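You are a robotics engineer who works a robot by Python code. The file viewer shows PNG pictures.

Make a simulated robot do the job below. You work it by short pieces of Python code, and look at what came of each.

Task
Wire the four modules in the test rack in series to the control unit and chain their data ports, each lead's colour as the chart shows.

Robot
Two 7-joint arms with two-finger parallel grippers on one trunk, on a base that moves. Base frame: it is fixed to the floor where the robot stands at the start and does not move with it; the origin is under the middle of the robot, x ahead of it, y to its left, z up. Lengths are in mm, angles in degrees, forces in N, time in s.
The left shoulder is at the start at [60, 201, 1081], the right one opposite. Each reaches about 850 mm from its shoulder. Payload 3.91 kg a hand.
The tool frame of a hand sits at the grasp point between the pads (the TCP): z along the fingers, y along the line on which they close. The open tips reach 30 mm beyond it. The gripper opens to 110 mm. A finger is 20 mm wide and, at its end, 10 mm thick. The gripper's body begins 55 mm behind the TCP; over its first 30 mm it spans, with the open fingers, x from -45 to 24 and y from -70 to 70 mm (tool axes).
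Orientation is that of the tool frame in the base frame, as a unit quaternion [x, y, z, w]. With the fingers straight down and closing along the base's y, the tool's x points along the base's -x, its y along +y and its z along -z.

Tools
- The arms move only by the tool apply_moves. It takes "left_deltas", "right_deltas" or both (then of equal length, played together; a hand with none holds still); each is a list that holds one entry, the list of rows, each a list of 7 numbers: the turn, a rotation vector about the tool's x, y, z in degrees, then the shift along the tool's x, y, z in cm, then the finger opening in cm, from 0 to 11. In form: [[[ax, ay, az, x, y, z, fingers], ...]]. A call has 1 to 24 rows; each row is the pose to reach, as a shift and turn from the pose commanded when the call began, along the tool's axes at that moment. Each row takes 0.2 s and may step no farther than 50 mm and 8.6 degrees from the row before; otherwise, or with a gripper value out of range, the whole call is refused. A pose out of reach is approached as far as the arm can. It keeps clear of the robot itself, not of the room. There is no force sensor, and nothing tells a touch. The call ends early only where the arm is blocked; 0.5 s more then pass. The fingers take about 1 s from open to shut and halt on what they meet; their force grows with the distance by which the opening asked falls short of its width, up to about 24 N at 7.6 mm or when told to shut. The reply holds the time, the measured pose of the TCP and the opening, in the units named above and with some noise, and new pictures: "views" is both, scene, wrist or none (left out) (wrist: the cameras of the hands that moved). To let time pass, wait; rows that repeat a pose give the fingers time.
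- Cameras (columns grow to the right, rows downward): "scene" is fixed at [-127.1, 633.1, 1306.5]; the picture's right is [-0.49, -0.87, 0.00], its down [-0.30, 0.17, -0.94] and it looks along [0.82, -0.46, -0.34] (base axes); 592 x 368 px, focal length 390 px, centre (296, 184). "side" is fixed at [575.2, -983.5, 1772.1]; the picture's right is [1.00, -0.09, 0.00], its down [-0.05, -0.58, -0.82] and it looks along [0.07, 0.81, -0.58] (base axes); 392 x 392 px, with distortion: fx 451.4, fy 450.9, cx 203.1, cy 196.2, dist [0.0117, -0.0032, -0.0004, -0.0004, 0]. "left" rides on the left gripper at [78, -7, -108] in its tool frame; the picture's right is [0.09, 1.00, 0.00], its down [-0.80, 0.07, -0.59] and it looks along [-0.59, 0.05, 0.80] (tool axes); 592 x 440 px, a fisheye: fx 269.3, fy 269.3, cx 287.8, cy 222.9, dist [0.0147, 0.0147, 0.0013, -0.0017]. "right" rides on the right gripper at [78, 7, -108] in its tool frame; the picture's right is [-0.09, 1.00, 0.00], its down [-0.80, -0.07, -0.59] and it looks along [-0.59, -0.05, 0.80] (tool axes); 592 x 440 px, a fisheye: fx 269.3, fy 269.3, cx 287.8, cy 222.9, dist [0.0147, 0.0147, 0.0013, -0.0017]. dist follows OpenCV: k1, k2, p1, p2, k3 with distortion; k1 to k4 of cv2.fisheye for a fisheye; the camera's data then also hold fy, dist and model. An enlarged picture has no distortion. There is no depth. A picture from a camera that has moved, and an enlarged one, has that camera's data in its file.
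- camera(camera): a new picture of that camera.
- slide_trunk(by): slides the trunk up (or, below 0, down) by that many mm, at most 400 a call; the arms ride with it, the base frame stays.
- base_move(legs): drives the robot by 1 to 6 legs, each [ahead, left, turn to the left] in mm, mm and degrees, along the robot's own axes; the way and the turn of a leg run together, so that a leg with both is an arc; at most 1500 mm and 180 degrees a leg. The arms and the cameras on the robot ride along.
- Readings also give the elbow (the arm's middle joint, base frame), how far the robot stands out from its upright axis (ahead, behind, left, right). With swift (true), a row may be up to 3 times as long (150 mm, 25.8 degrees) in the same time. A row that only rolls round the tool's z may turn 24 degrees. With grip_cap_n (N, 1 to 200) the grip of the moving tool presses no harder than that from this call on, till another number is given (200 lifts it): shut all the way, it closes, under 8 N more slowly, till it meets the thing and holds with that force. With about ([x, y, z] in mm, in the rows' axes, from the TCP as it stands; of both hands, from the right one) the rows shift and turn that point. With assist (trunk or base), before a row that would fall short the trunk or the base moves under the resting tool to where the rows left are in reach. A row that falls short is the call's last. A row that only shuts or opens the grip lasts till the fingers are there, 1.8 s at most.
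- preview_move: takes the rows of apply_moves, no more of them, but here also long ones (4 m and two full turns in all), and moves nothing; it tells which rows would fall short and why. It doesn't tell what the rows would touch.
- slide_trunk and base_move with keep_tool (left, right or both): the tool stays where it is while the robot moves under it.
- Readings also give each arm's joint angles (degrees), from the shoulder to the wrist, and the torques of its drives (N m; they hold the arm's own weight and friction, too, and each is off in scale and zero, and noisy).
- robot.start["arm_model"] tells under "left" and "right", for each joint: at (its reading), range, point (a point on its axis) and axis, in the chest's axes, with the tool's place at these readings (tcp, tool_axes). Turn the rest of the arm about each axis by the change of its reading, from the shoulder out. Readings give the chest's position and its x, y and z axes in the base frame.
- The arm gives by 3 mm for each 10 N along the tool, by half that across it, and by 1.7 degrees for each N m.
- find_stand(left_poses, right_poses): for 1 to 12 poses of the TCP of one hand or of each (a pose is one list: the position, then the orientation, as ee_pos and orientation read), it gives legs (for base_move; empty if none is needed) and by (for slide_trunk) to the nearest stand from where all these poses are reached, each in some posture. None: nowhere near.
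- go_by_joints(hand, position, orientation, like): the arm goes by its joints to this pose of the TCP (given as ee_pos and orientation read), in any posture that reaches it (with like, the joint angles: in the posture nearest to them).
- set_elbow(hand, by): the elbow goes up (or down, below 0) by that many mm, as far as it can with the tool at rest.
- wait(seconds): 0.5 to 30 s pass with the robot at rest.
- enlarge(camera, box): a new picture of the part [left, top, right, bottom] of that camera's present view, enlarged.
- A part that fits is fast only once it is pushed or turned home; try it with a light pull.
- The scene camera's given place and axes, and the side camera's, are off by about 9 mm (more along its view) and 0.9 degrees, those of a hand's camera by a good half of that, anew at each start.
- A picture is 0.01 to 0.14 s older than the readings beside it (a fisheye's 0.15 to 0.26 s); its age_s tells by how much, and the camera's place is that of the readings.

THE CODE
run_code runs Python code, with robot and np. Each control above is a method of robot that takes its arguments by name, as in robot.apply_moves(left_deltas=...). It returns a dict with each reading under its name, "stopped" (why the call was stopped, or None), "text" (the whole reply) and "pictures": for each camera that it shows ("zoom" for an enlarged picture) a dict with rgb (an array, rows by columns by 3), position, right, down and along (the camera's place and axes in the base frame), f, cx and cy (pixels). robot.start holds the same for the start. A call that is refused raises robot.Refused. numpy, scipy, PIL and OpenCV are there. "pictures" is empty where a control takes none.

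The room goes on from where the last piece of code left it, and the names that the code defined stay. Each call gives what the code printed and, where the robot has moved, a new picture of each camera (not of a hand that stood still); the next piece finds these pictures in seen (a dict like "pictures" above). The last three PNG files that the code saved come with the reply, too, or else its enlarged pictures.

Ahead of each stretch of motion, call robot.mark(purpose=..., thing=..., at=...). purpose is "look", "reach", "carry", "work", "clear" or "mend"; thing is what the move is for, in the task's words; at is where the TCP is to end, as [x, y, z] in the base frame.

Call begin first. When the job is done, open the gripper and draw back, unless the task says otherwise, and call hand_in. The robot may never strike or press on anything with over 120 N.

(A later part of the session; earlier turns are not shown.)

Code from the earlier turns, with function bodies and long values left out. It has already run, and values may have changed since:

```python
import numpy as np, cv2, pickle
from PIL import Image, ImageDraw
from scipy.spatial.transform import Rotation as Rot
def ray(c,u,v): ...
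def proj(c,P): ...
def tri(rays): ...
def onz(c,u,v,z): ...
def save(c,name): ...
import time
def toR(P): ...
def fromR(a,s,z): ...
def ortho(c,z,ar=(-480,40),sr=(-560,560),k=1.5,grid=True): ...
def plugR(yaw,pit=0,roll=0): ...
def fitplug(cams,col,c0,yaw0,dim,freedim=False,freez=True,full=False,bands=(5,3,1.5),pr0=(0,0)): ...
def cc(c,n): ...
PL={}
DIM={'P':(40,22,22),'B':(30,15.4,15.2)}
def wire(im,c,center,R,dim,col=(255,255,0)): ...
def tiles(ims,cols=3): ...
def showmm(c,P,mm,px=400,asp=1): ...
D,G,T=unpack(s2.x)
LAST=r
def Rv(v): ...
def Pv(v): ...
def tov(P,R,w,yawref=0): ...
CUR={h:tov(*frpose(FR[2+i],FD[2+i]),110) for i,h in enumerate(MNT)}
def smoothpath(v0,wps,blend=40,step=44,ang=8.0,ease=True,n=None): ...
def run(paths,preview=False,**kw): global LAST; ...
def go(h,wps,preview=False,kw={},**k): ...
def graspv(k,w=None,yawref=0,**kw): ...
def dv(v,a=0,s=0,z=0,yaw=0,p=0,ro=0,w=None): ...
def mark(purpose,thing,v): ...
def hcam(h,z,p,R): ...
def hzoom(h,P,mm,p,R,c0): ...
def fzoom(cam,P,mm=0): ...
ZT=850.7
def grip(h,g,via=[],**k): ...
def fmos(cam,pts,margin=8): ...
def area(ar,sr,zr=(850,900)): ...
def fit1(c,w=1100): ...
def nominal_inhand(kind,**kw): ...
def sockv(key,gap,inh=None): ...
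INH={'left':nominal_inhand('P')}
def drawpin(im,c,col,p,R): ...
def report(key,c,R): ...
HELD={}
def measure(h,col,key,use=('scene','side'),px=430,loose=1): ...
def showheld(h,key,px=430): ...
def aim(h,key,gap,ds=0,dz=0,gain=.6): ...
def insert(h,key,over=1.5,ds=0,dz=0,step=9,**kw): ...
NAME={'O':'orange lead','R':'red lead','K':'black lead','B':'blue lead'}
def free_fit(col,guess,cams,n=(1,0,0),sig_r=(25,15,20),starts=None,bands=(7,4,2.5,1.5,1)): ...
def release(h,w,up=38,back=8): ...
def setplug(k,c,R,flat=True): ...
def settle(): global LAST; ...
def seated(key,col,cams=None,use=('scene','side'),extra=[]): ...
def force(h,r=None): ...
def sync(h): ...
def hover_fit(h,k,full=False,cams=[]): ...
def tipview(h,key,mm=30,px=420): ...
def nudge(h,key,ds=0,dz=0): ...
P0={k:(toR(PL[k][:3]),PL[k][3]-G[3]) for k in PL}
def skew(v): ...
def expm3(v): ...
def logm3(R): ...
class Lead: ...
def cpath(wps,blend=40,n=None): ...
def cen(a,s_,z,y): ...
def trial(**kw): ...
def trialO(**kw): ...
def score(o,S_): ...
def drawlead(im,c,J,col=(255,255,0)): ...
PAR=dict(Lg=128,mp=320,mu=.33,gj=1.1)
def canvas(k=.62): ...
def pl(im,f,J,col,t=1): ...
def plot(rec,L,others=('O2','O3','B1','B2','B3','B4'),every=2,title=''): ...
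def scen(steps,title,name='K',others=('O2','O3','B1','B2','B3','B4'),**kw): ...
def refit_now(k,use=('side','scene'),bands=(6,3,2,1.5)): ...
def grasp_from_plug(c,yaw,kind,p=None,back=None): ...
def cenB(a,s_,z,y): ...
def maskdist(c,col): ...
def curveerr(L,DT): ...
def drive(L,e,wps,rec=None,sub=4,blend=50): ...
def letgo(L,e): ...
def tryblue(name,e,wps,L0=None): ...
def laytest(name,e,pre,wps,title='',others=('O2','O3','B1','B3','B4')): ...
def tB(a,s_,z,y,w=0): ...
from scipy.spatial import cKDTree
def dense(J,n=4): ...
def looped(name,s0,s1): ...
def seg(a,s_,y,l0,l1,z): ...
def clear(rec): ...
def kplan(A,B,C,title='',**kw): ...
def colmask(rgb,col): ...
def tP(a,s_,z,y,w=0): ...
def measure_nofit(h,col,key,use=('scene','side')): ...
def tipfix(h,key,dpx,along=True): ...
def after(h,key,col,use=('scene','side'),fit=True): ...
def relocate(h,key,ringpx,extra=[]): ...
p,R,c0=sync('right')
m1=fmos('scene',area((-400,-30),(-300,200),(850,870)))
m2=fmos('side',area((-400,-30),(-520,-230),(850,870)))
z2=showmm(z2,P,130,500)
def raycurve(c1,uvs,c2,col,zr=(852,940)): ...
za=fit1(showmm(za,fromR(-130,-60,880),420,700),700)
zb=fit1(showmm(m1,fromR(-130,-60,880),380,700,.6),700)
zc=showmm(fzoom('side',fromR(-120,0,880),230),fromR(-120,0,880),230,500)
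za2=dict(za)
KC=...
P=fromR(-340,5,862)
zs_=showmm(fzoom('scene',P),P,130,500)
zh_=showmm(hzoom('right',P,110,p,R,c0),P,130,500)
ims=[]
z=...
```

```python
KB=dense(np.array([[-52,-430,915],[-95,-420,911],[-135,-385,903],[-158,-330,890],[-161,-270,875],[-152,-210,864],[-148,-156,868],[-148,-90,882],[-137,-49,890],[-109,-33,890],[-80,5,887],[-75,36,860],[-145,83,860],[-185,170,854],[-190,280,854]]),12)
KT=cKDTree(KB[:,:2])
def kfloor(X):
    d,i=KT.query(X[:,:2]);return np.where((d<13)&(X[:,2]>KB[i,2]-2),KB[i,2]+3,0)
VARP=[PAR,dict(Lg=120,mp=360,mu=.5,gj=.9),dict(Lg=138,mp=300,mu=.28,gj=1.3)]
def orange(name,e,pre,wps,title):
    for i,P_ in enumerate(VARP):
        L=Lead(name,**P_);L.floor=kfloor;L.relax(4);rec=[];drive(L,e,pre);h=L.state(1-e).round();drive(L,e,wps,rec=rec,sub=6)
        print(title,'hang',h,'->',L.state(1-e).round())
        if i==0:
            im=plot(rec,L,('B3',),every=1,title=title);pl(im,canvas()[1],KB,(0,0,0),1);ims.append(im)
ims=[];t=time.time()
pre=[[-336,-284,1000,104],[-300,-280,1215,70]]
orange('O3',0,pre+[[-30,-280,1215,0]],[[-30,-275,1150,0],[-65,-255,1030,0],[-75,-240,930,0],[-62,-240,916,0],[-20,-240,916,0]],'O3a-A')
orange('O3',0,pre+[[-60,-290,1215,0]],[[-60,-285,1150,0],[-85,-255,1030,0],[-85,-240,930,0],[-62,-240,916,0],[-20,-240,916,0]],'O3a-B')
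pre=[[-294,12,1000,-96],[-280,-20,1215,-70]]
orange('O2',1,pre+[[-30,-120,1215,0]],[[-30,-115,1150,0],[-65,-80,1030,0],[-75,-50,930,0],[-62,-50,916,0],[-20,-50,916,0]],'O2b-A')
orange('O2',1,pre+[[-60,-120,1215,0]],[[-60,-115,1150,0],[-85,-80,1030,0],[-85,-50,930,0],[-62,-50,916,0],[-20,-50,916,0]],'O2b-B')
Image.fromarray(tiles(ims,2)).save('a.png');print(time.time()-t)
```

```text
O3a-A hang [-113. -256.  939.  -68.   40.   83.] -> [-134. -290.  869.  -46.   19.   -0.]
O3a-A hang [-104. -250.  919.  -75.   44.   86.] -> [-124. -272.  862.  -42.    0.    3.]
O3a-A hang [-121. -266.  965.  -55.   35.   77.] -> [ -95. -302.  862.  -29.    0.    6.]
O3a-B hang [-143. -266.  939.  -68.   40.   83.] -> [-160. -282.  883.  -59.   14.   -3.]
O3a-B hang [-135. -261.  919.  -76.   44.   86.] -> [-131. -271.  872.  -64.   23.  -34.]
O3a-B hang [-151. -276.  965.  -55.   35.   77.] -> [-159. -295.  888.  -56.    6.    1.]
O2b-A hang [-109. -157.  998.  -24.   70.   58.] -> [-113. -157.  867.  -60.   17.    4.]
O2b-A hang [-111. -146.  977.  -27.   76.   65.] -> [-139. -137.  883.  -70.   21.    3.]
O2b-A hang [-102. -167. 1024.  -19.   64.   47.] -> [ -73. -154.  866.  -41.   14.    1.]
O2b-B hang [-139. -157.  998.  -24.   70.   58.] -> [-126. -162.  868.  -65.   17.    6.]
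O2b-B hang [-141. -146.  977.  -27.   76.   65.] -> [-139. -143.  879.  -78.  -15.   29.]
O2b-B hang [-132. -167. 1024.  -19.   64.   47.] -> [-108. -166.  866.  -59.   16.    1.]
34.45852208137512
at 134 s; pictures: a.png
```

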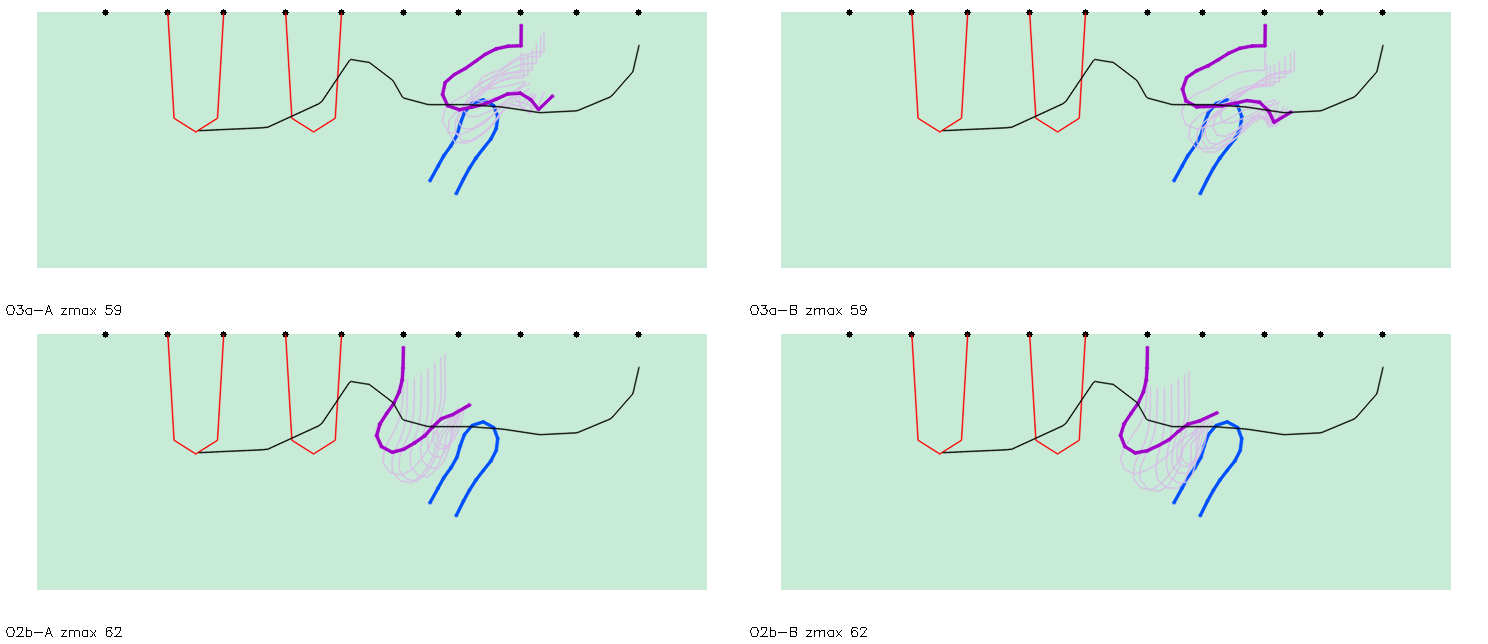

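```python
for k in('O3a','O3b'):
    c_=T['t'+k]-49.3*plugR(77+G[3])[:,0];c_[2]=861.7
    z=hzoom('right',c_,80,p,R,c0);x,e,n_=fitplug([z,fzoom('side',c_)],'O',c_,77+G[3],DIM['P'],freez=False,bands=(5,3,1.5));print(k,toR(x[:3]),x[3]-G[3],e,n_);PL[k]=x;P0[k]=(toR(x[:3]),x[3]-G[3])
ims=[];t=time.time()
pre=[[-358,-286,1000,77],[-300,-280,1215,60]]
orange('O3',0,pre+[[15,-250,1215,10]],[[15,-250,1130,10],[-10,-245,1060,10],[-62,-240,1030,5],[-68,-240,930,0],[-62,-240,916,0],[-20,-240,916,0]],'O3a-A')
orange('O3',0,pre+[[-10,-240,1215,25]],[[-10,-240,1130,25],[-30,-245,1060,25],[-62,-255,1020,20],[-65,-250,930,10],[-62,-240,916,0],[-20,-240,916,0]],'O3a-B')
pre=[[-294,12,1000,-96],[-280,-20,1215,-70]]
orange('O2',1,pre+[[15,-90,1215,10]],[[15,-90,1130,10],[-10,-85,1060,10],[-62,-70,1030,5],[-68,-50,930,0],[-62,-50,916,0],[-20,-50,916,0]],'O2b-A')
orange('O2',1,pre+[[-10,-90,1215,25]],[[-10,-90,1130,25],[-30,-90,1060,25],[-62,-85,1020,20],[-65,-60,930,10],[-62,-50,916,0],[-20,-50,916,0]],'O2b-B')
Image.fromarray(tiles(ims,2)).save('a.png');print(time.time()-t)
```

```text
O3a [-358.21 -285.15  861.7 ] 76.49227203467237 0.30307149020801877 [155, 199]
O3b [-318.84 -294.5   861.7 ] 93.87521799531314 0.5644043317878168 [185, 158]
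O3a-A hang [ -60. -297.  979.   -6.   60.   72.] -> [ -54. -306.  865.   -2.    7.   12.]
O3a-A hang [ -63. -288.  958.  -11.   65.   78.] -> [ -70. -293.  865.   -3.    2.   24.]
O3a-A hang [ -53. -305. 1006.    3.   54.   63.] -> [ -54. -309.  866.   -5.    7.   15.]
O3a-B hang [ -70. -305.  979.    9.   60.   72.] -> [ -54. -316.  864.   -8.    4.   14.]
O3a-B hang [ -76. -297.  958.    4.   65.   78.] -> [ -80. -304.  866.  -12.    8.   14.]
O3a-B hang [ -62. -311. 1006.   18.   54.   63.] -> [ -54. -316.  865.   -9.    3.   17.]
O2b-A hang [ -56. -141.  998.  -14.   70.   58.] -> [ -63. -136.  865.  -32.   13.    1.]
O2b-A hang [ -60. -130.  977.  -17.   76.   65.] -> [ -76. -121.  866.  -30.   16.    1.]
O2b-A hang [ -48. -149. 1024.   -9.   64.   47.] -> [ -56. -141.  865.  -30.   12.    2.]
O2b-B hang [ -65. -157.  998.    1.   70.   58.] -> [ -69. -145.  865.  -37.   13.    1.]
O2b-B hang [ -72. -148.  977.   -2.   76.   65.] -> [ -86. -137.  866.  -39.   16.    1.]
O2b-B hang [ -56. -163. 1024.    6.   64.   48.] -> [ -61. -147.  865.  -34.   12.    1.]
28.24965500831604
at 134 s; pictures: a.png
```

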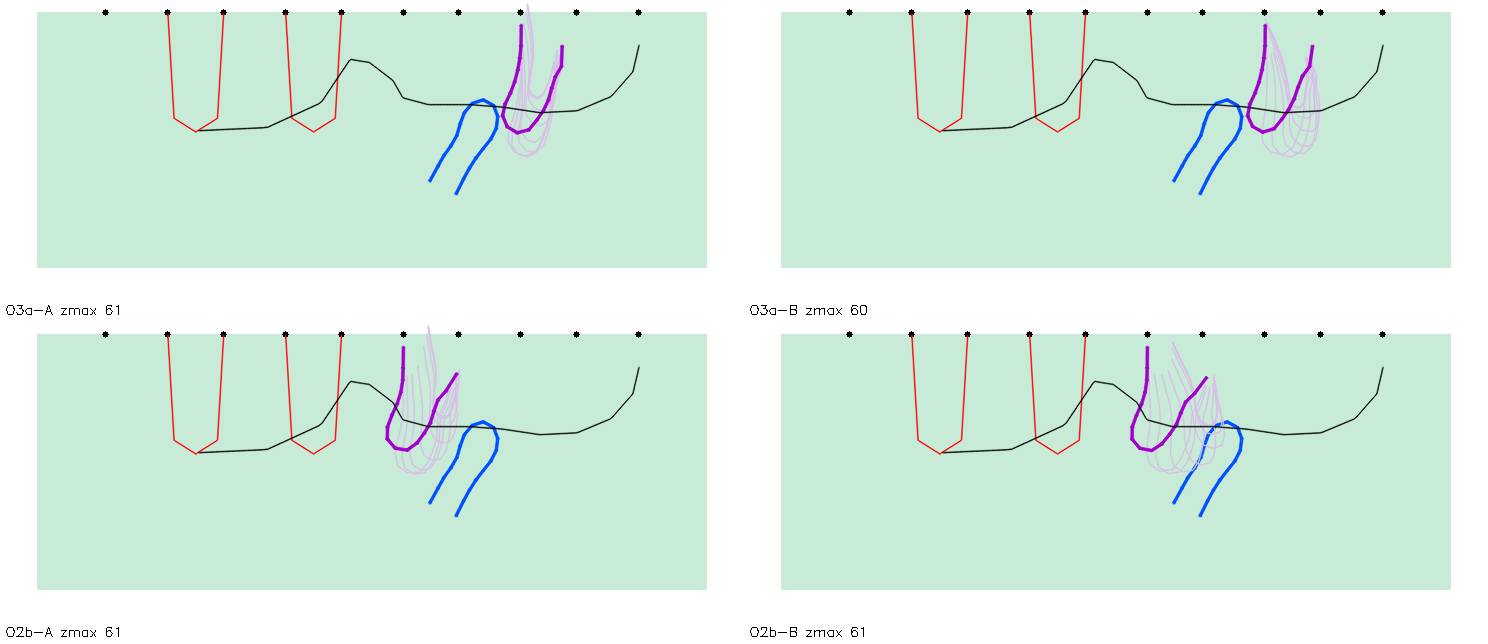

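```python
P=fromR(-338,-290,862);zs_=showmm(fzoom('side',P),P,140,500);zh_=showmm(hzoom('right',P,130,p,R,c0),P,140,500);ims=[]
for y0 in(78,86):
    x,e,n_=fitplug([zs_,zh_],'O',fromR(-316,-297,861.7),y0+G[3],DIM['P'],freez=False,bands=(4,3,1.5));print(toR(x[:3]),x[3]-G[3],e,n_)
PL['O3b']=x
for z in(zs_,zh_):
    im=z['rgb'].copy()
    for k in('O3a','O3b'):drawpin(im,z,'O',PL[k][:3],plugR(PL[k][3]))
    ims.append(im[:495,:495])
Image.fromarray(tiles(ims,2)).save('a.png')
```

```text
[-318.83 -294.56  861.7 ] 94.04351889595725 0.5137224546862404 [155, 176]
[-318.81 -294.54  861.7 ] 94.15479894080673 0.5121232424284365 [156, 175]
at 134 s; pictures: a.png
```

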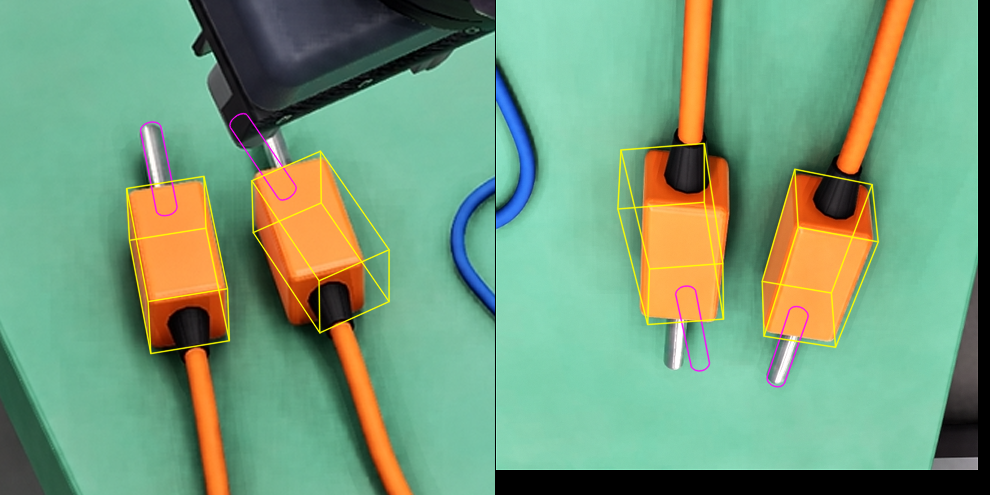

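```python
x,e,n_=fitplug([zs_,zh_],'O',fromR(-323.5,-294,861.7),83+G[3],DIM['P'],freez=False,bands=(2,1.5,1));print(toR(x[:3]),x[3]-G[3],e,n_);PL['O3b']=x;P0['O3b']=(toR(x[:3]),x[3]-G[3])
g=graspv('O3a',w=28)
CUR['right']=tov(p,R,38,90)
pre,o,u=release('left',38,up=50)
pl_=np.vstack([pre,smoothpath(o,[u,[-200,440,1080,-10,22,0,32]],blend=25)])
pr_=smoothpath(CUR['right'],[dv(g,z=80,s=-10),dv(g,z=32)],blend=40,n=len(pl_))
mark('reach','orange lead',g)
r=run({'left':pl_,'right':pr_},views='none');settle()
p,R,c0=sync('right');CUR['right']=tov(p,R,28,90);P=fromR(-340,-288,862);z=hzoom('right',P,100,p,R,c0);im=z['rgb'].copy()
for k in('O3a','O3b'):
    x,e,n_=fitplug([z],'O',PL[k][:3],PL[k][3],DIM['P'],freez=False,bands=(2.5,1.5,1));print(k,toR(x[:3]),x[3]-G[3],e,n_);PL[k]=x;drawpin(im,z,'O',x[:3],plugR(x[3]))
Image.fromarray(im).save('a.png')
Ra,Rb=plugR(PL['O3a'][3]),plugR(PL['O3b'][3])
print('gap',[-(Ra.T@(PL['O3b'][:3]+Rb@[t,11,0]-PL['O3a'][:3]))[1]-11 for t in(-20,0,20)])
```

```text
[-321.82 -293.45  861.7 ] 81.29983950541259 0.34220990495844966 [167, 162]
left read [-202.58  439.99 1079.2   -10.18   22.      0.1    32.9 ] diff [-2.58 -0.01 -0.8  -0.18 -0.    0.1 ] q [ 55  15  35  88 -18  53 -29] elbow [-569.  382. 1361.]
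right read [-361.16 -298.32  915.7    76.84   27.97    0.24   29.1 ] diff [ 0.27  0.25 -0.18  0.35 -0.03  0.24] q [  55   18   23  124    4   38 -114] elbow [-563. -395. 1355.]
["left joints allow a turn about the tool's z of: [170.0, -210.0]", "right joints allow a turn about the tool's z of: [340.0, -120.0]"]
sync [ 0.01 -0.07  0.03  0.25 -0.1   0.18]
O3a [-358.25 -285.57  861.7 ] 76.54368154210277 0.1521847510603292 [153]
O3b [-321.5 -293.8  861.7] 80.9308829694618 0.1458521350454246 [155]
gap [np.float64(17.214769188116147), np.float64(15.684843041505374), np.float64(14.154916894894598)]
at 137 s; pictures: scene, right, left, side, a.png
```

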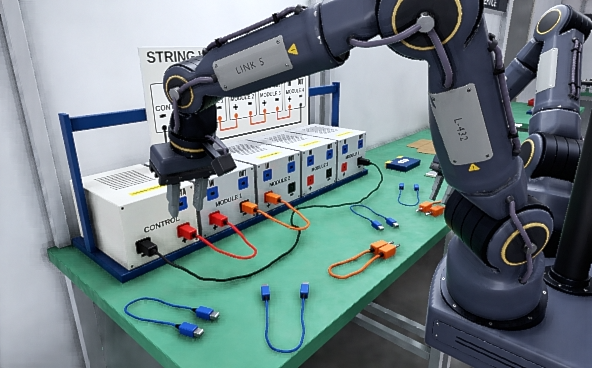

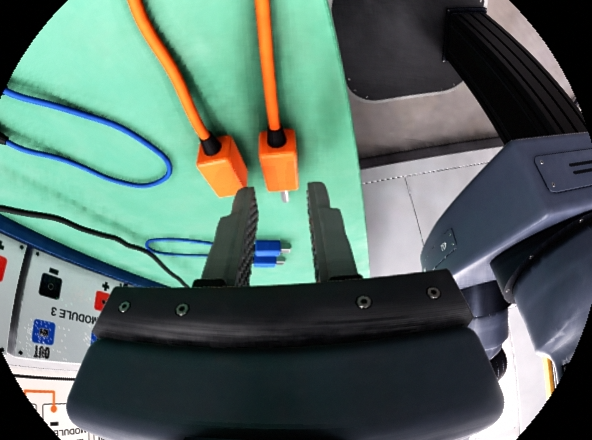

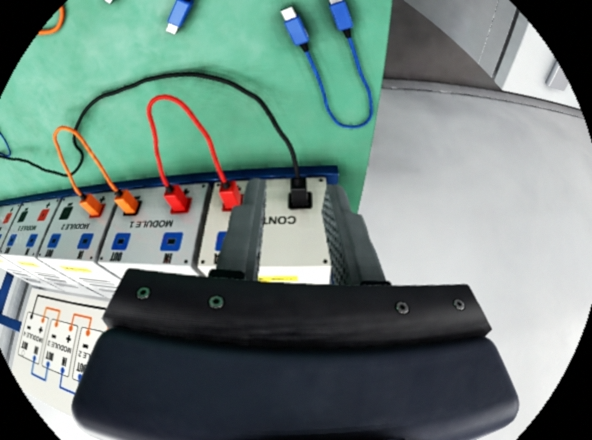

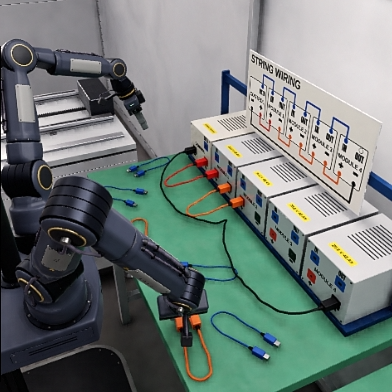

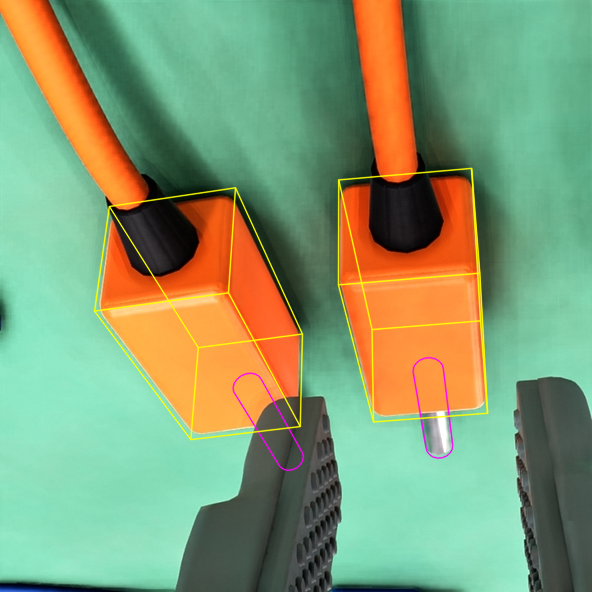

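```python
g=dv(graspv('O3a',w=28,yawref=77),a=-.8)
r=run({'right':grip('right',g,step=18)},views='none');assert 18<r['right_width']<24
INH['right']=nominal_inhand('P');v=sockv('3-',12)
mark('carry','orange lead',v)
wps=[dv(g,z=120,w=0),tP(-345,-280,1175,70),tP(-230,-265,1205,50),tP(-22,-240,1195,25)]
r=go('right',wps,blend=70,step=32,kw=dict(views='none'));settle()
```

```text
right read [-362.97 -297.45  882.7    76.92   27.95   -0.11   21.2 ] diff [-0.72  1.54 -1.18  0.38 -0.05 -0.11] q [  56   24   21  124    2   32 -116] elbow [-549. -414. 1331.]
["right joints allow a turn about the tool's z of: [350.0, -120.0]"]
right read [ -34.75 -248.02 1216.8    25.12   28.13    0.13   21.2 ] diff [-0.15 -2.15 -0.4   0.12  0.13  0.13] q [ 12  37  36  47 -33  77 -16] elbow [-423. -337. 1322.]
["right joints allow a turn about the tool's z of: [200.0, -160.0]"]
at 145 s; pictures: scene, right, side
```

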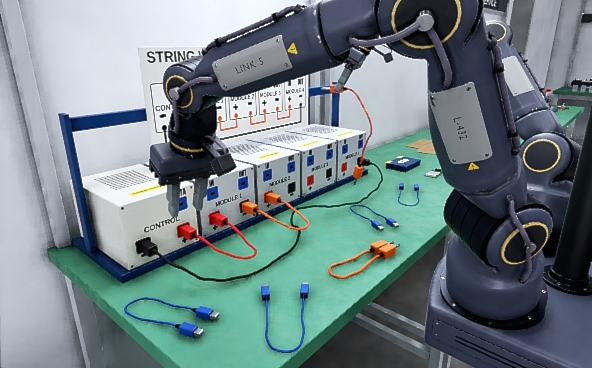

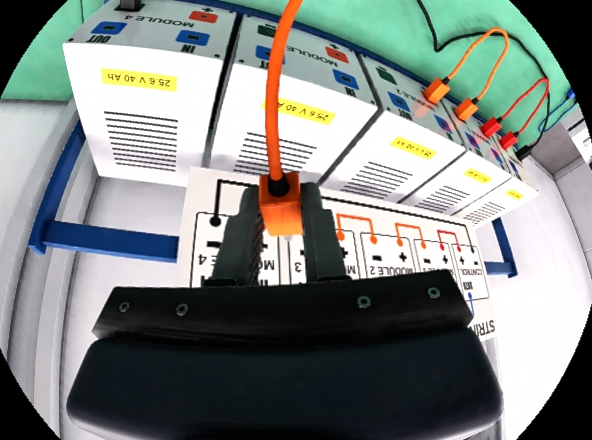

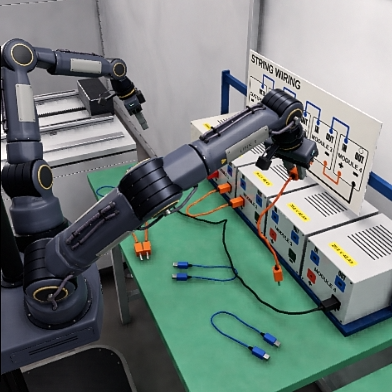

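```python
def cam(n):return cc(robot.camera(camera=n)['pictures'][n],n)
def blobs(c,col,uv,r=14):
    m=(colmask(c['rgb'],col)>0).astype(np.uint8);m=cv2.erode(m,np.ones((4,4),np.uint8));x0,y0=uv[0]-r,uv[1]-r;yy,xx=np.nonzero(m[y0:y0+2*r,x0:x0+2*r]);return xx.mean()+x0-.5,yy.mean()+y0-.5
s1,s2_=cam('scene'),cam('side');P,e=tri([ray(s1,*blobs(s1,'O',(358,172))),ray(s2_,*blobs(s2_,'O',(278,272)))]);print(toR(P),e)
assert -115<toR(P)[0]<-45
r=go('right',[tP(-18,-240,1130,25),tP(-35,-245,1065,25),tP(-66,-255,1025,20),tP(-68,-250,932,10),v],blend=[30,25,25,14],step=26,kw=dict(views='none'));settle()
e=measure('right','O','3-');tipview('right','3-')
```

```text
[ -97.05 -301.38  924.93] [2.1173091557040973, 2.1173091557037482]
right read [ -74.69 -240.26  938.     -0.09   28.3    -0.13   21.2 ] diff [ 0.6  -0.32  0.01 -0.09  0.3  -0.13] q [  8  41   7  92 -52  26  35] elbow [-402. -319. 1313.]
["right joints allow a turn about the tool's z of: [230.0, -220.0]"]
locate ['3+', '4+', '4BL', '3BL', '2BR', '2-', '4BR'] shift [ 1.35 -0.94  0.35  0.05  0.22 -0.08] rms 0.28
fit [-0.3   0.29  1.57  0.37  1.28  0.22] [(151, 0.19), (157, 0.16), (239, 0.26)]
3-: tip a,s,z [-10.88  -0.44   1.06]  yaw 0.27 nose-down 1.06 roll 0.28
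at 151 s; pictures: scene, right, side, a.png, c.png
```

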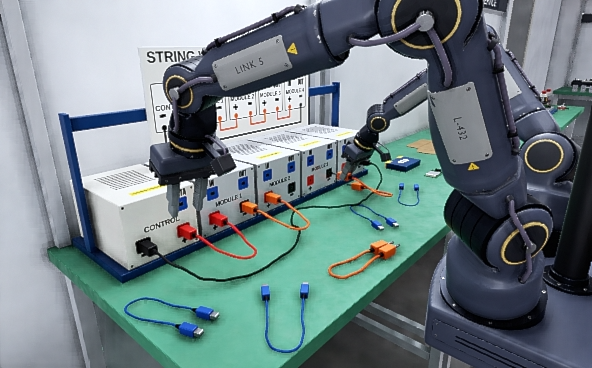

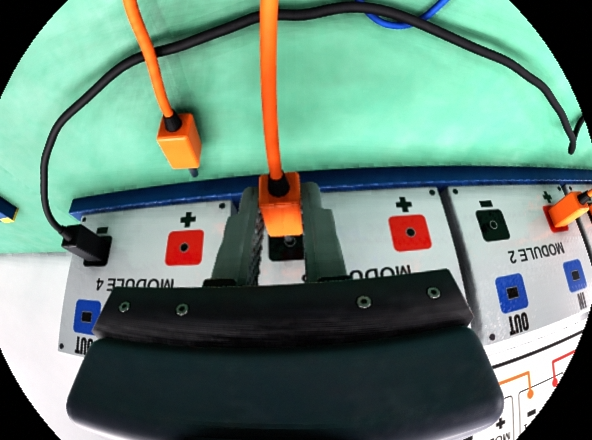

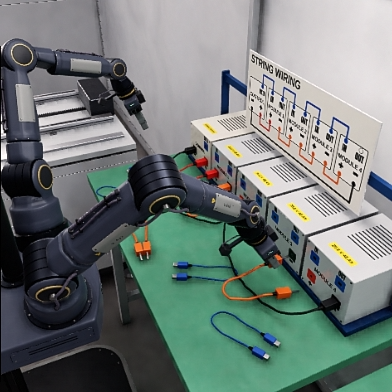

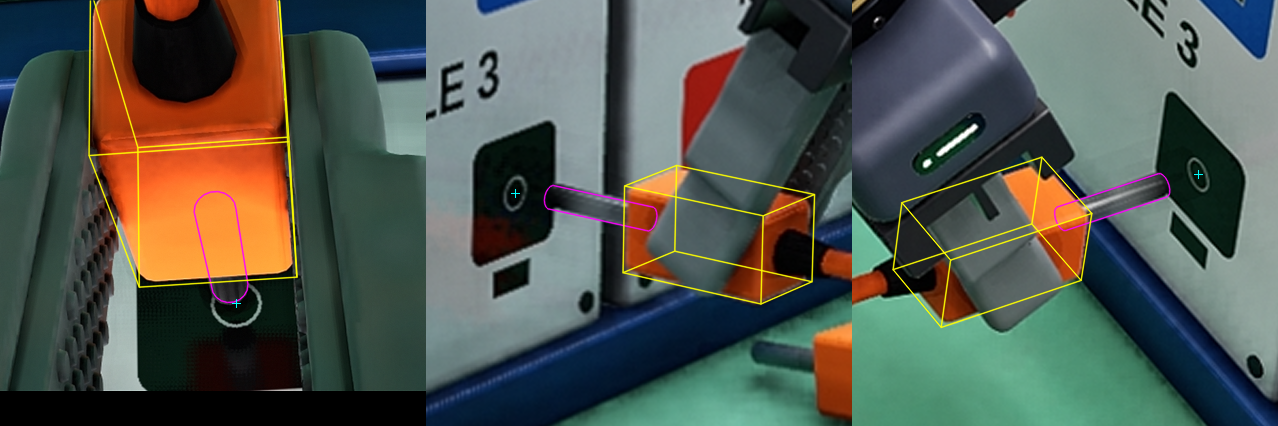

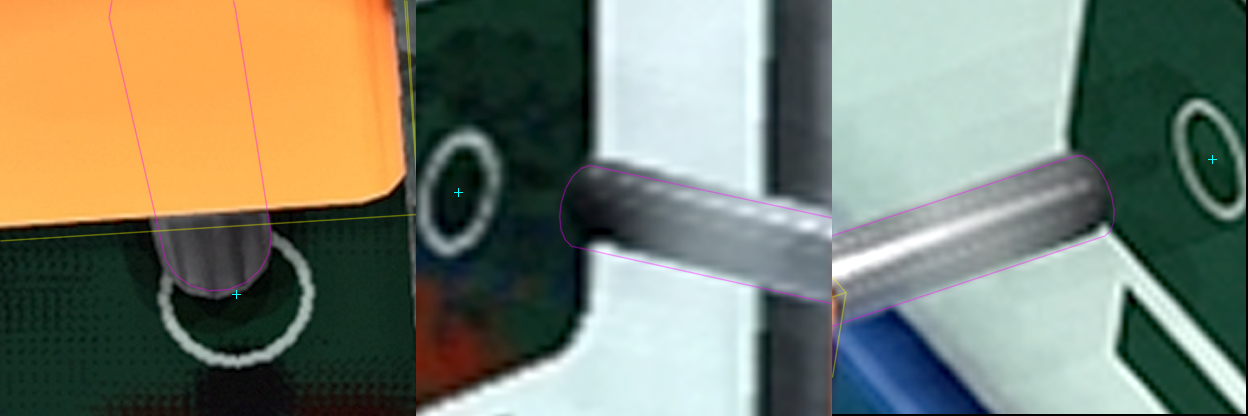

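```python
tipfix('right','3-',[(0,8),(0,-7),(0,-3)])
r=insert('right','3-',over=7.5,views='none');print(LAST['right_joint torques']);settle()
after('right','3-','O')
H=HELD['right'];s2_=cam('side');P=onz(s2_,*blobs(s2_,'O',(286,293)),865);print(toR(P))
c2,R2=free_fit('O',[*toR(P),-5,5],[hzoom('right',P,90,H['p'],H['R'],H['c0']),fzoom('side',P),fzoom('scene',P)],starts=[(0,0,0),(0,0,20),(0,0,-20)])
```

```text
tip offset [-0.03 -0.04  0.46] res [-0.02 -0.02  0.06  0.06  0.05 -0.1 ]
3-: tip a,s,z [-10.9   -0.47   1.51]  yaw 0.25 nose-down 0.79 roll 0.28
right read [ -34.41 -239.74  937.1    -0.24   28.04   -0.16   21.2 ] diff [-8.19  0.5   0.8  -0.14 -0.65 -0.08] q [  9  47  11  80 -50  32  30] elbow [-381. -316. 1285.]
["right joints allow a turn about the tool's z of: [220.0, -210.0]"]
[-7.81, -21.66, 4.18, -11.52, -0.88, -1.93, -0.02]
locate ['3+', '3BR', '4+', '4BL', '3BL', '2BR', '2-', '4BR'] shift [-7.41  0.33  0.4  -0.11 -0.67 -0.05] rms 0.62
3-: tip a,s,z [29.34  0.19 -0.33]  yaw -0.01 nose-down 0.98 roll 0.24
[ -51.57 -314.84  865.  ]
plug at [ -51.7  -316.86  864.  ] yaw,nose-down,roll [-20.75   7.31  -0.77] [(163, 0.15), (180, 0.28), (168, 0.2)]
at 153 s; pictures: scene, right, side, b.png, a.png
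```

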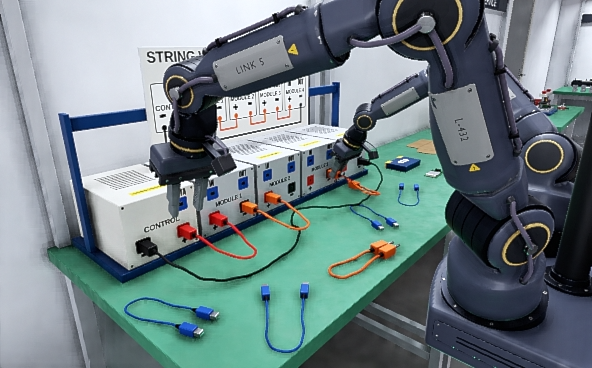

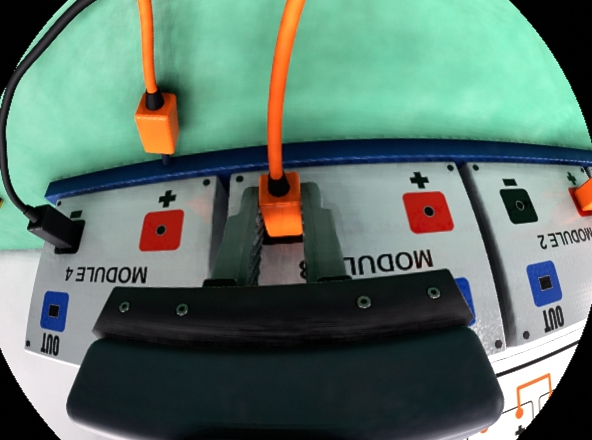

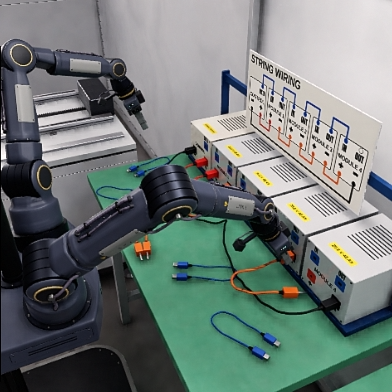

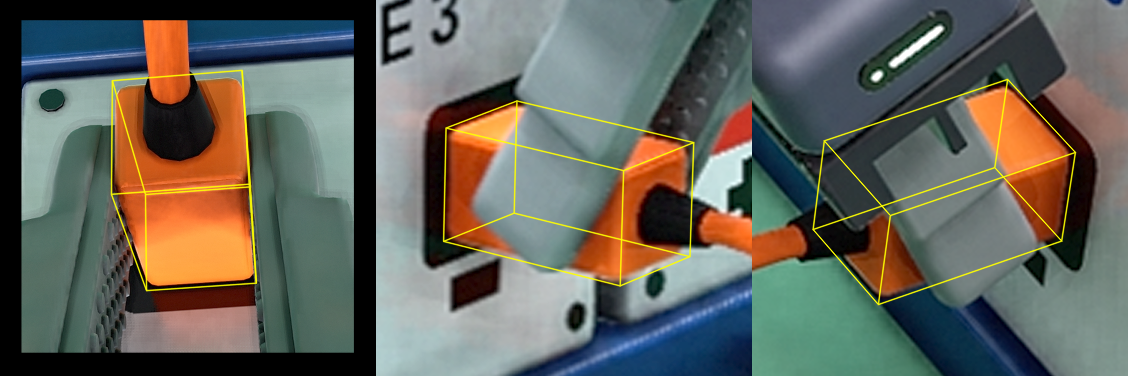

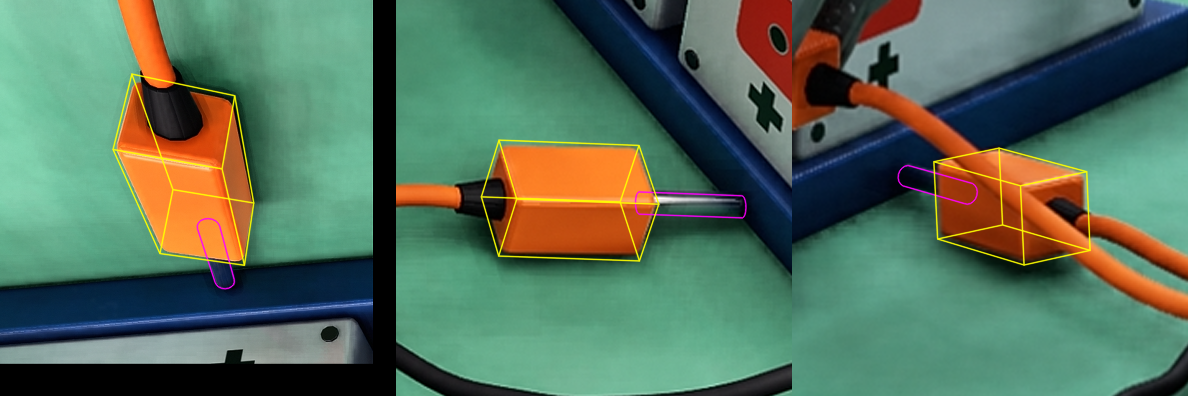

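```python
def second(h,k,c2,R2,key,col,via=None):
    setplug(k,c2,R2);g=graspv(k);print(g);pre,o,u=release(h,38)
    pa=np.vstack([pre,smoothpath(o,[u,dv(g,z=78,a=-6,s=6*np.sign(o[1]-g[1])),dv(g,z=25),g],blend=22,step=32),[dv(g,w=0)]])
    mark('reach',NAME[col],g);r=run({h:pa},views='none');assert 18<r[h+'_width']<24 and not r['stopped']
    nd=Rot.from_matrix(R2).as_euler('ZYX',degrees=True)[1];Rg=Rv(g);ci=Rg.T@(c2-Pv(g));ci[1]=0
    INH[h]=(ci,Rg.T@plugR(PL[k][3],nd));v=sockv(key,12,INH[h]);mark('carry',NAME[col],v)
    r=go(h,[dv(g,a=-15,z=12,yaw=-g[3]*.15,w=0),v],blend=15,step=25,kw=dict(views='none'));settle()
    measure(h,col,key);tipview(h,key)
second('right','O3b',c2,R2,'4+','O')
```

```text
[ -64.6  -311.97  883.88  -20.75   28.      0.     38.  ]
right read [ -66.92 -311.03  882.8   -20.96   27.88    0.03   21.2 ] diff [-2.32  0.94 -1.08 -0.2  -0.12  0.03] q [  6  48  -5  87 -57  23  57] elbow [-378. -306. 1288.]
["right joints allow a turn about the tool's z of: [210.0, -240.0]"]
right read [ -81.41 -328.44  933.4    -0.24   34.95   -0.04   21.2 ] diff [-3.7   1.5  -0.37 -0.24 -0.36 -0.04] q [ 22  38  10  94 -56  15  28] elbow [-433. -367. 1308.]
["right joints allow a turn about the tool's z of: [250.0, -210.0]"]
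locate ['4BL', '3BR', '4BR', '3+', '3BL', '2BR'] shift [-2.02  0.54 -1.21 -0.17 -0.36  0.03] rms 0.43
fit [ 1.66  0.28  2.06  0.13  0.17 -0.12] [(158, 0.22), (244, 0.15), (249, 0.28)]
4+: tip a,s,z [-12.46   0.53   0.28]  yaw -0.29 nose-down 0.53 roll 0.17
at 159 s; pictures: scene, right, side, a.png, c.png
```

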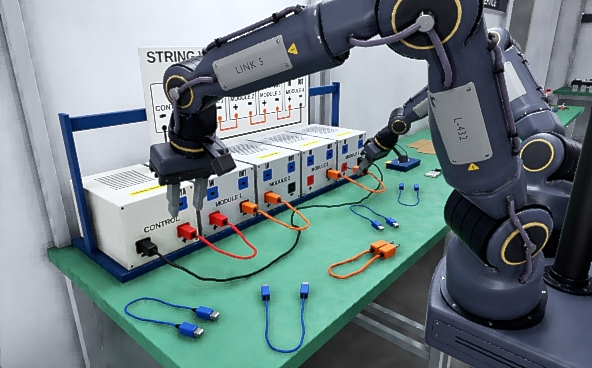

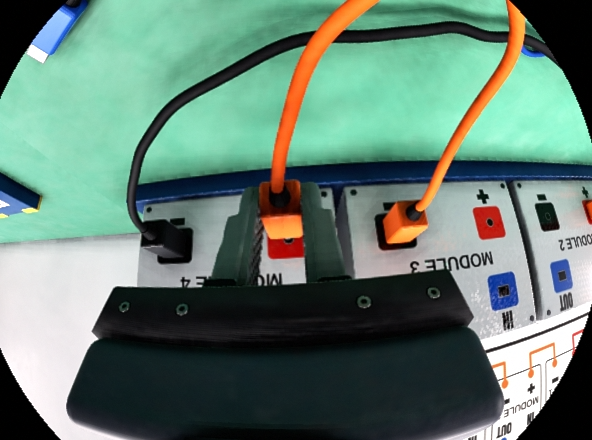

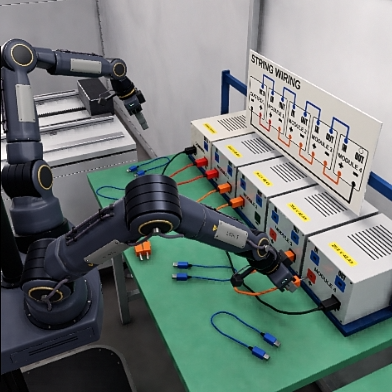

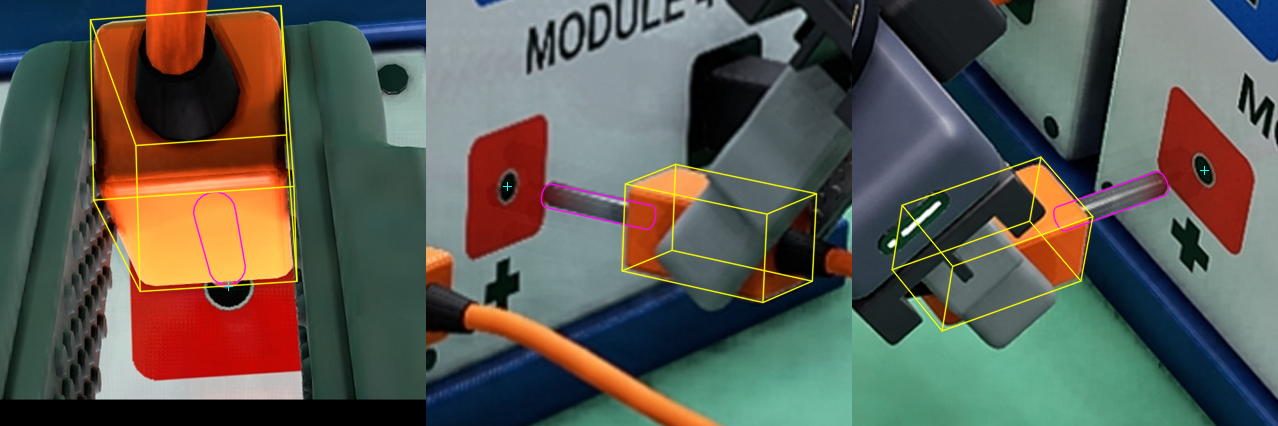

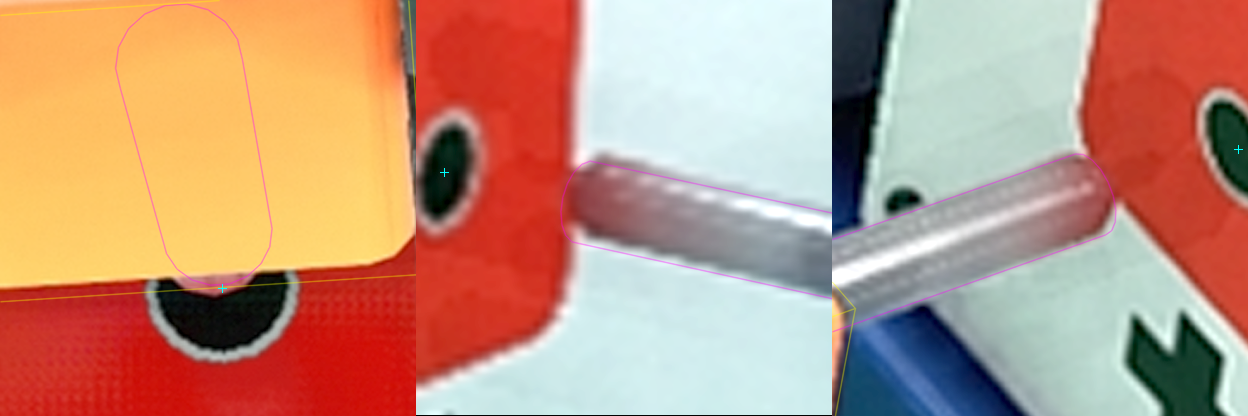

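```python
tipfix('right','4+',[(-2,9),(-2,-8),(2,-2)])
r=insert('right','4+',over=7.5,views='none');print(LAST['right_joint torques']);settle()
after('right','4+','O')
```

```text
tip offset [ 0.13 -0.13  0.44] res [ 0.02 -0.02  0.13  0.1   0.1  -0.13]
4+: tip a,s,z [-12.33   0.4    0.72]  yaw -0.36 nose-down 0.27 roll 0.17
right read [ -39.13 -329.17  932.7     0.11   34.5    -0.06   21.2 ] diff [-8.69  0.88  1.06  0.06 -0.62 -0.1 ] q [ 23  44  16  83 -52  22  21] elbow [-408. -373. 1277.]
["right joints allow a turn about the tool's z of: [240.0, -200.0]"]
[-9.39, -23.95, 6.48, -13.08, -0.69, -2.68, -0.03]
locate ['4BL', '3BR', '4BR', '3+', '3BL'] shift [-7.52 -0.07  0.48  0.11 -0.55 -0.1 ] rms 0.6
4+: tip a,s,z [29.32  0.03 -0.17]  yaw -0.03 nose-down 0.65 roll 0.07
at 162 s; pictures: scene, right, side, b.png
```

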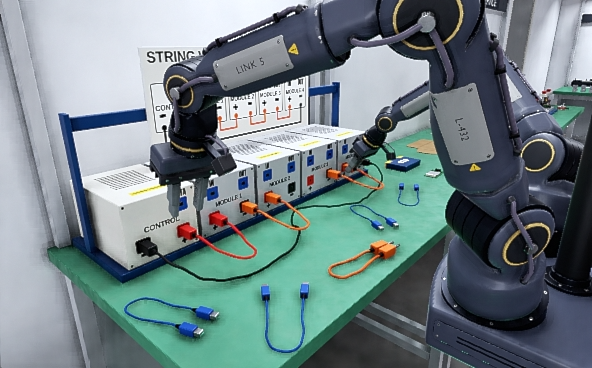

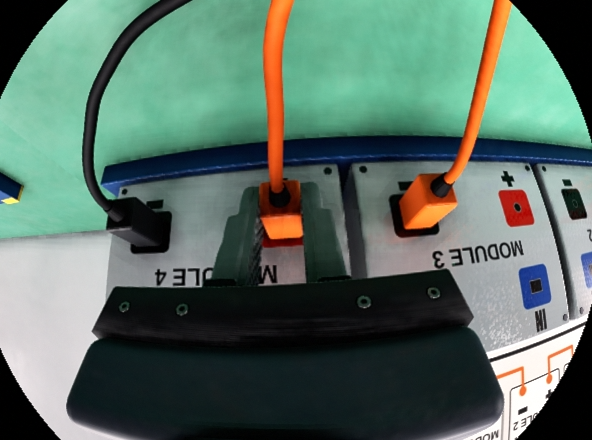

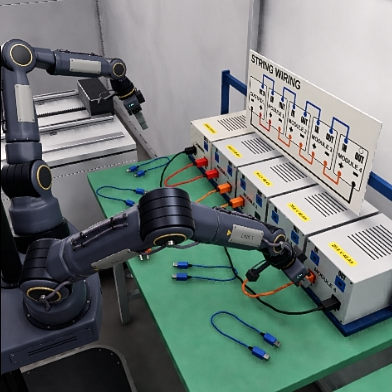

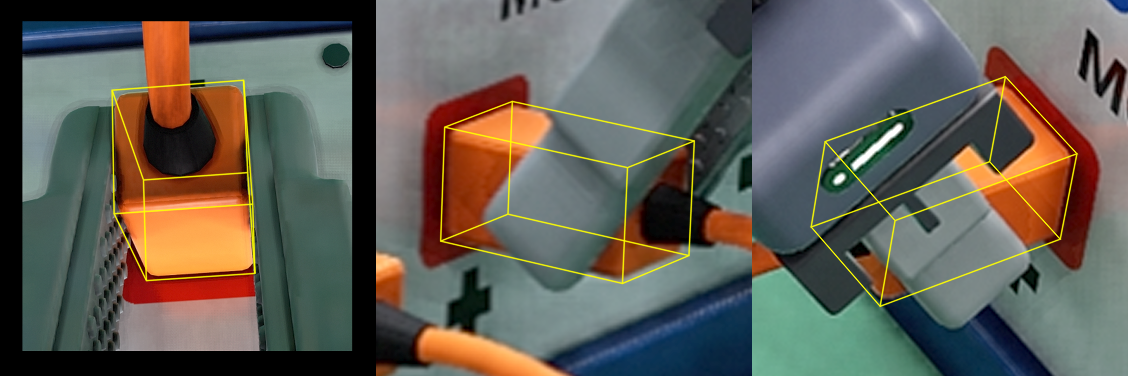

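```python
gb=graspv('O2b',w=15,yawref=-100,back=33);print(gb)
pre,o,u=release('right',38,up=50)
pa=np.vstack([pre,smoothpath(o,[u,[-200,-170,1030,-40,28,0,25],dv(gb,z=95,s=-15,yaw=6),dv(gb,z=32)],blend=[25,80,45])])
mark('mend','orange lead',gb)
r=run({'right':pa},views='none');settle()
p,R,c0=sync('right');CUR['right']=tov(p,R,15,-100);P=fromR(-352,35,862);z=hzoom('right',P,110,p,R,c0);im=z['rgb'].copy()
for k in('O2a','O2b'):drawpin(im,z,'O',PL[k][:3],plugR(PL[k][3]))
for sg in(1,-1):wire(im,z,Pv(gb)+Rv(gb)@np.array([0,sg*12.5,22]),Rv(gb),(20,10,16),(0,255,255))
Image.fromarray(im).save('a.png')
```

```text
[-331.53   63.33  883.88 -104.68   28.      0.     15.  ]
right read [-330.92   63.71  914.8  -104.63   27.86    0.03   15.2 ] diff [ 0.61  0.39 -1.08  0.04 -0.14  0.03] q [-53  63  -9  86 -18  73 164] elbow [-445.  -30. 1310.]
["right joints allow a turn about the tool's z of: [50.0, -360.0]"]
sync [ 0.15  0.2  -0.72  0.13 -0.12  0.12]
at 168 s; pictures: scene, right, side, a.png
```

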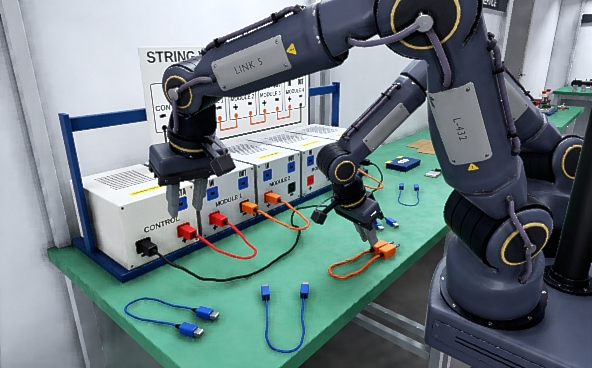

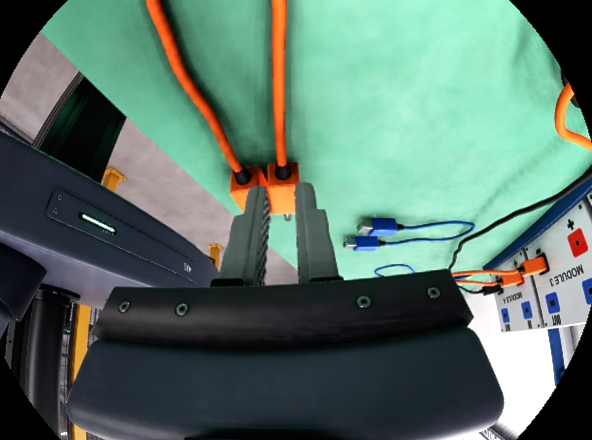

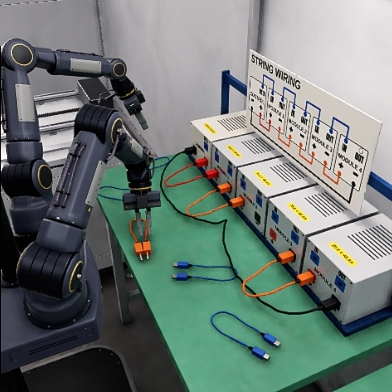

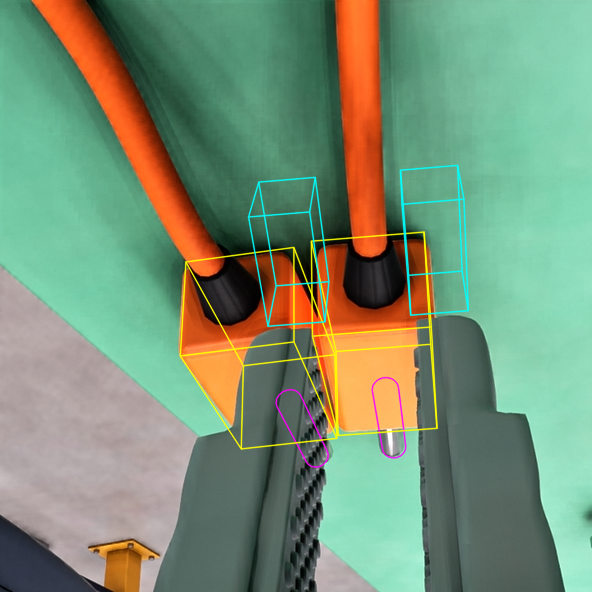

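```python
PL['O2b'][:3]=fromR(-316,14,861.7);PL['O2b'][3]=-99+G[3];g2=graspv('O2b',w=0,yawref=-100,back=33);g2[2]+=.5
pa=np.vstack([smoothpath(CUR['right'],[gb],step=18),[dv(gb,w=0)],smoothpath(dv(gb,w=0),[g2],step=12),[dv(g2,w=36)]])
r=run({'right':pa},views='none');settle()
p,R,c0=sync('right');z=hzoom('right',PL['O2b'][:3],110,p,R,c0);im=z['rgb'].copy()
for k in('O2a','O2b'):
    x,e,n_=fitplug([z,fzoom('side',PL[k][:3])],'O',PL[k][:3],PL[k][3],DIM['P'],freez=False,bands=(5,3,1.5));print(k,toR(x[:3]),x[3]-G[3],e,n_);PL[k]=x;drawpin(im,z,'O',x[:3],plugR(x[3]))
Image.fromarray(im).save('a.png')
```

```text
right read [-309.29   56.2   884.7   -99.17   27.88    0.1    35.7 ] diff [-0.3  -2.04  0.32 -0.17 -0.12  0.1 ] q [-56  68 -16  84 -15  68 154] elbow [-449.   -5. 1291.]
["right joints allow a turn about the tool's z of: [50.0, -360.0]"]
sync [-0.14 -1.09  0.76 -0.14 -0.03  0.11]
O2a [-367.07   24.92  861.7 ] -96.82875324206077 0.126124322277078 [199, 161]
O2b [-320.53   14.87  861.7 ] -100.36822208994187 0.43442929710128847 [185, 154]
at 172 s; pictures: scene, right, side, a.png
```

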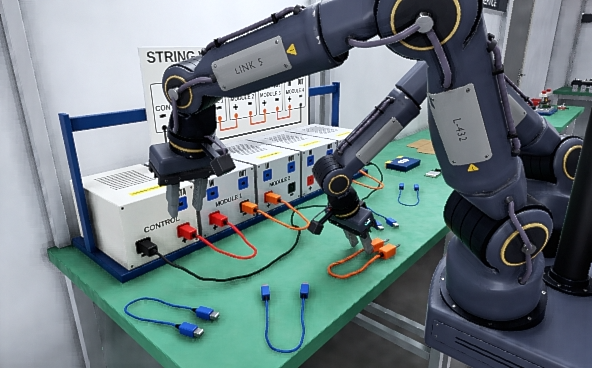

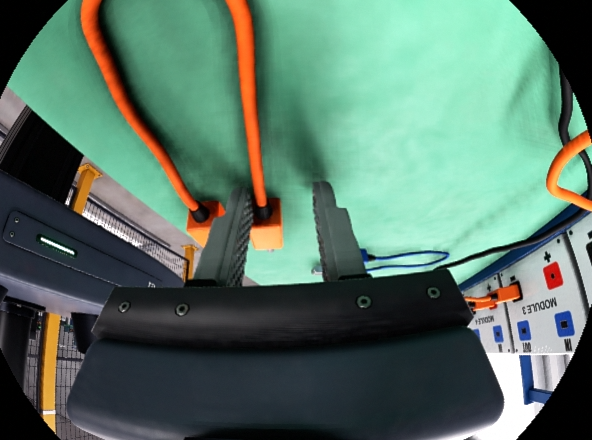

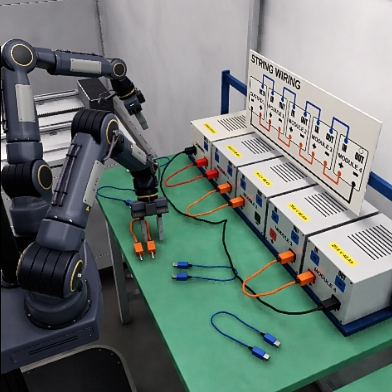

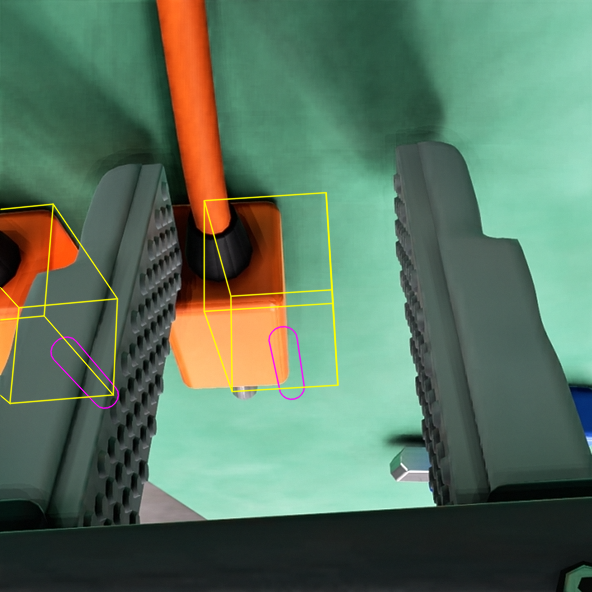

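```python
x,e,n_=fitplug([z,fzoom('side',PL['O2b'][:3])],'O',fromR(-329,16,861.7),-100+G[3],DIM['P'],freez=False,bands=(3,2,1.2));print(toR(x[:3]),x[3]-G[3],e,n_);PL['O2b']=x
im=z['rgb'].copy();drawpin(im,z,'O',x[:3],plugR(x[3]));Image.fromarray(im[100:450]).save('a.png')
Ra,Rb=plugR(PL['O2b'][3]),plugR(PL['O2a'][3])
print('gap',[-(Ra.T@(PL['O2a'][:3]+Rb@[t,11,0]-PL['O2b'][:3]))[1]-11 for t in(-20,0,20)])
```

```text
[-329.57   16.73  861.7 ] -102.35710380670818 0.23651458565123146 [180, 165]
gap [np.float64(18.361499227857877), np.float64(16.434733758769873), np.float64(14.50796828968187)]
at 172 s; pictures: a.png
```

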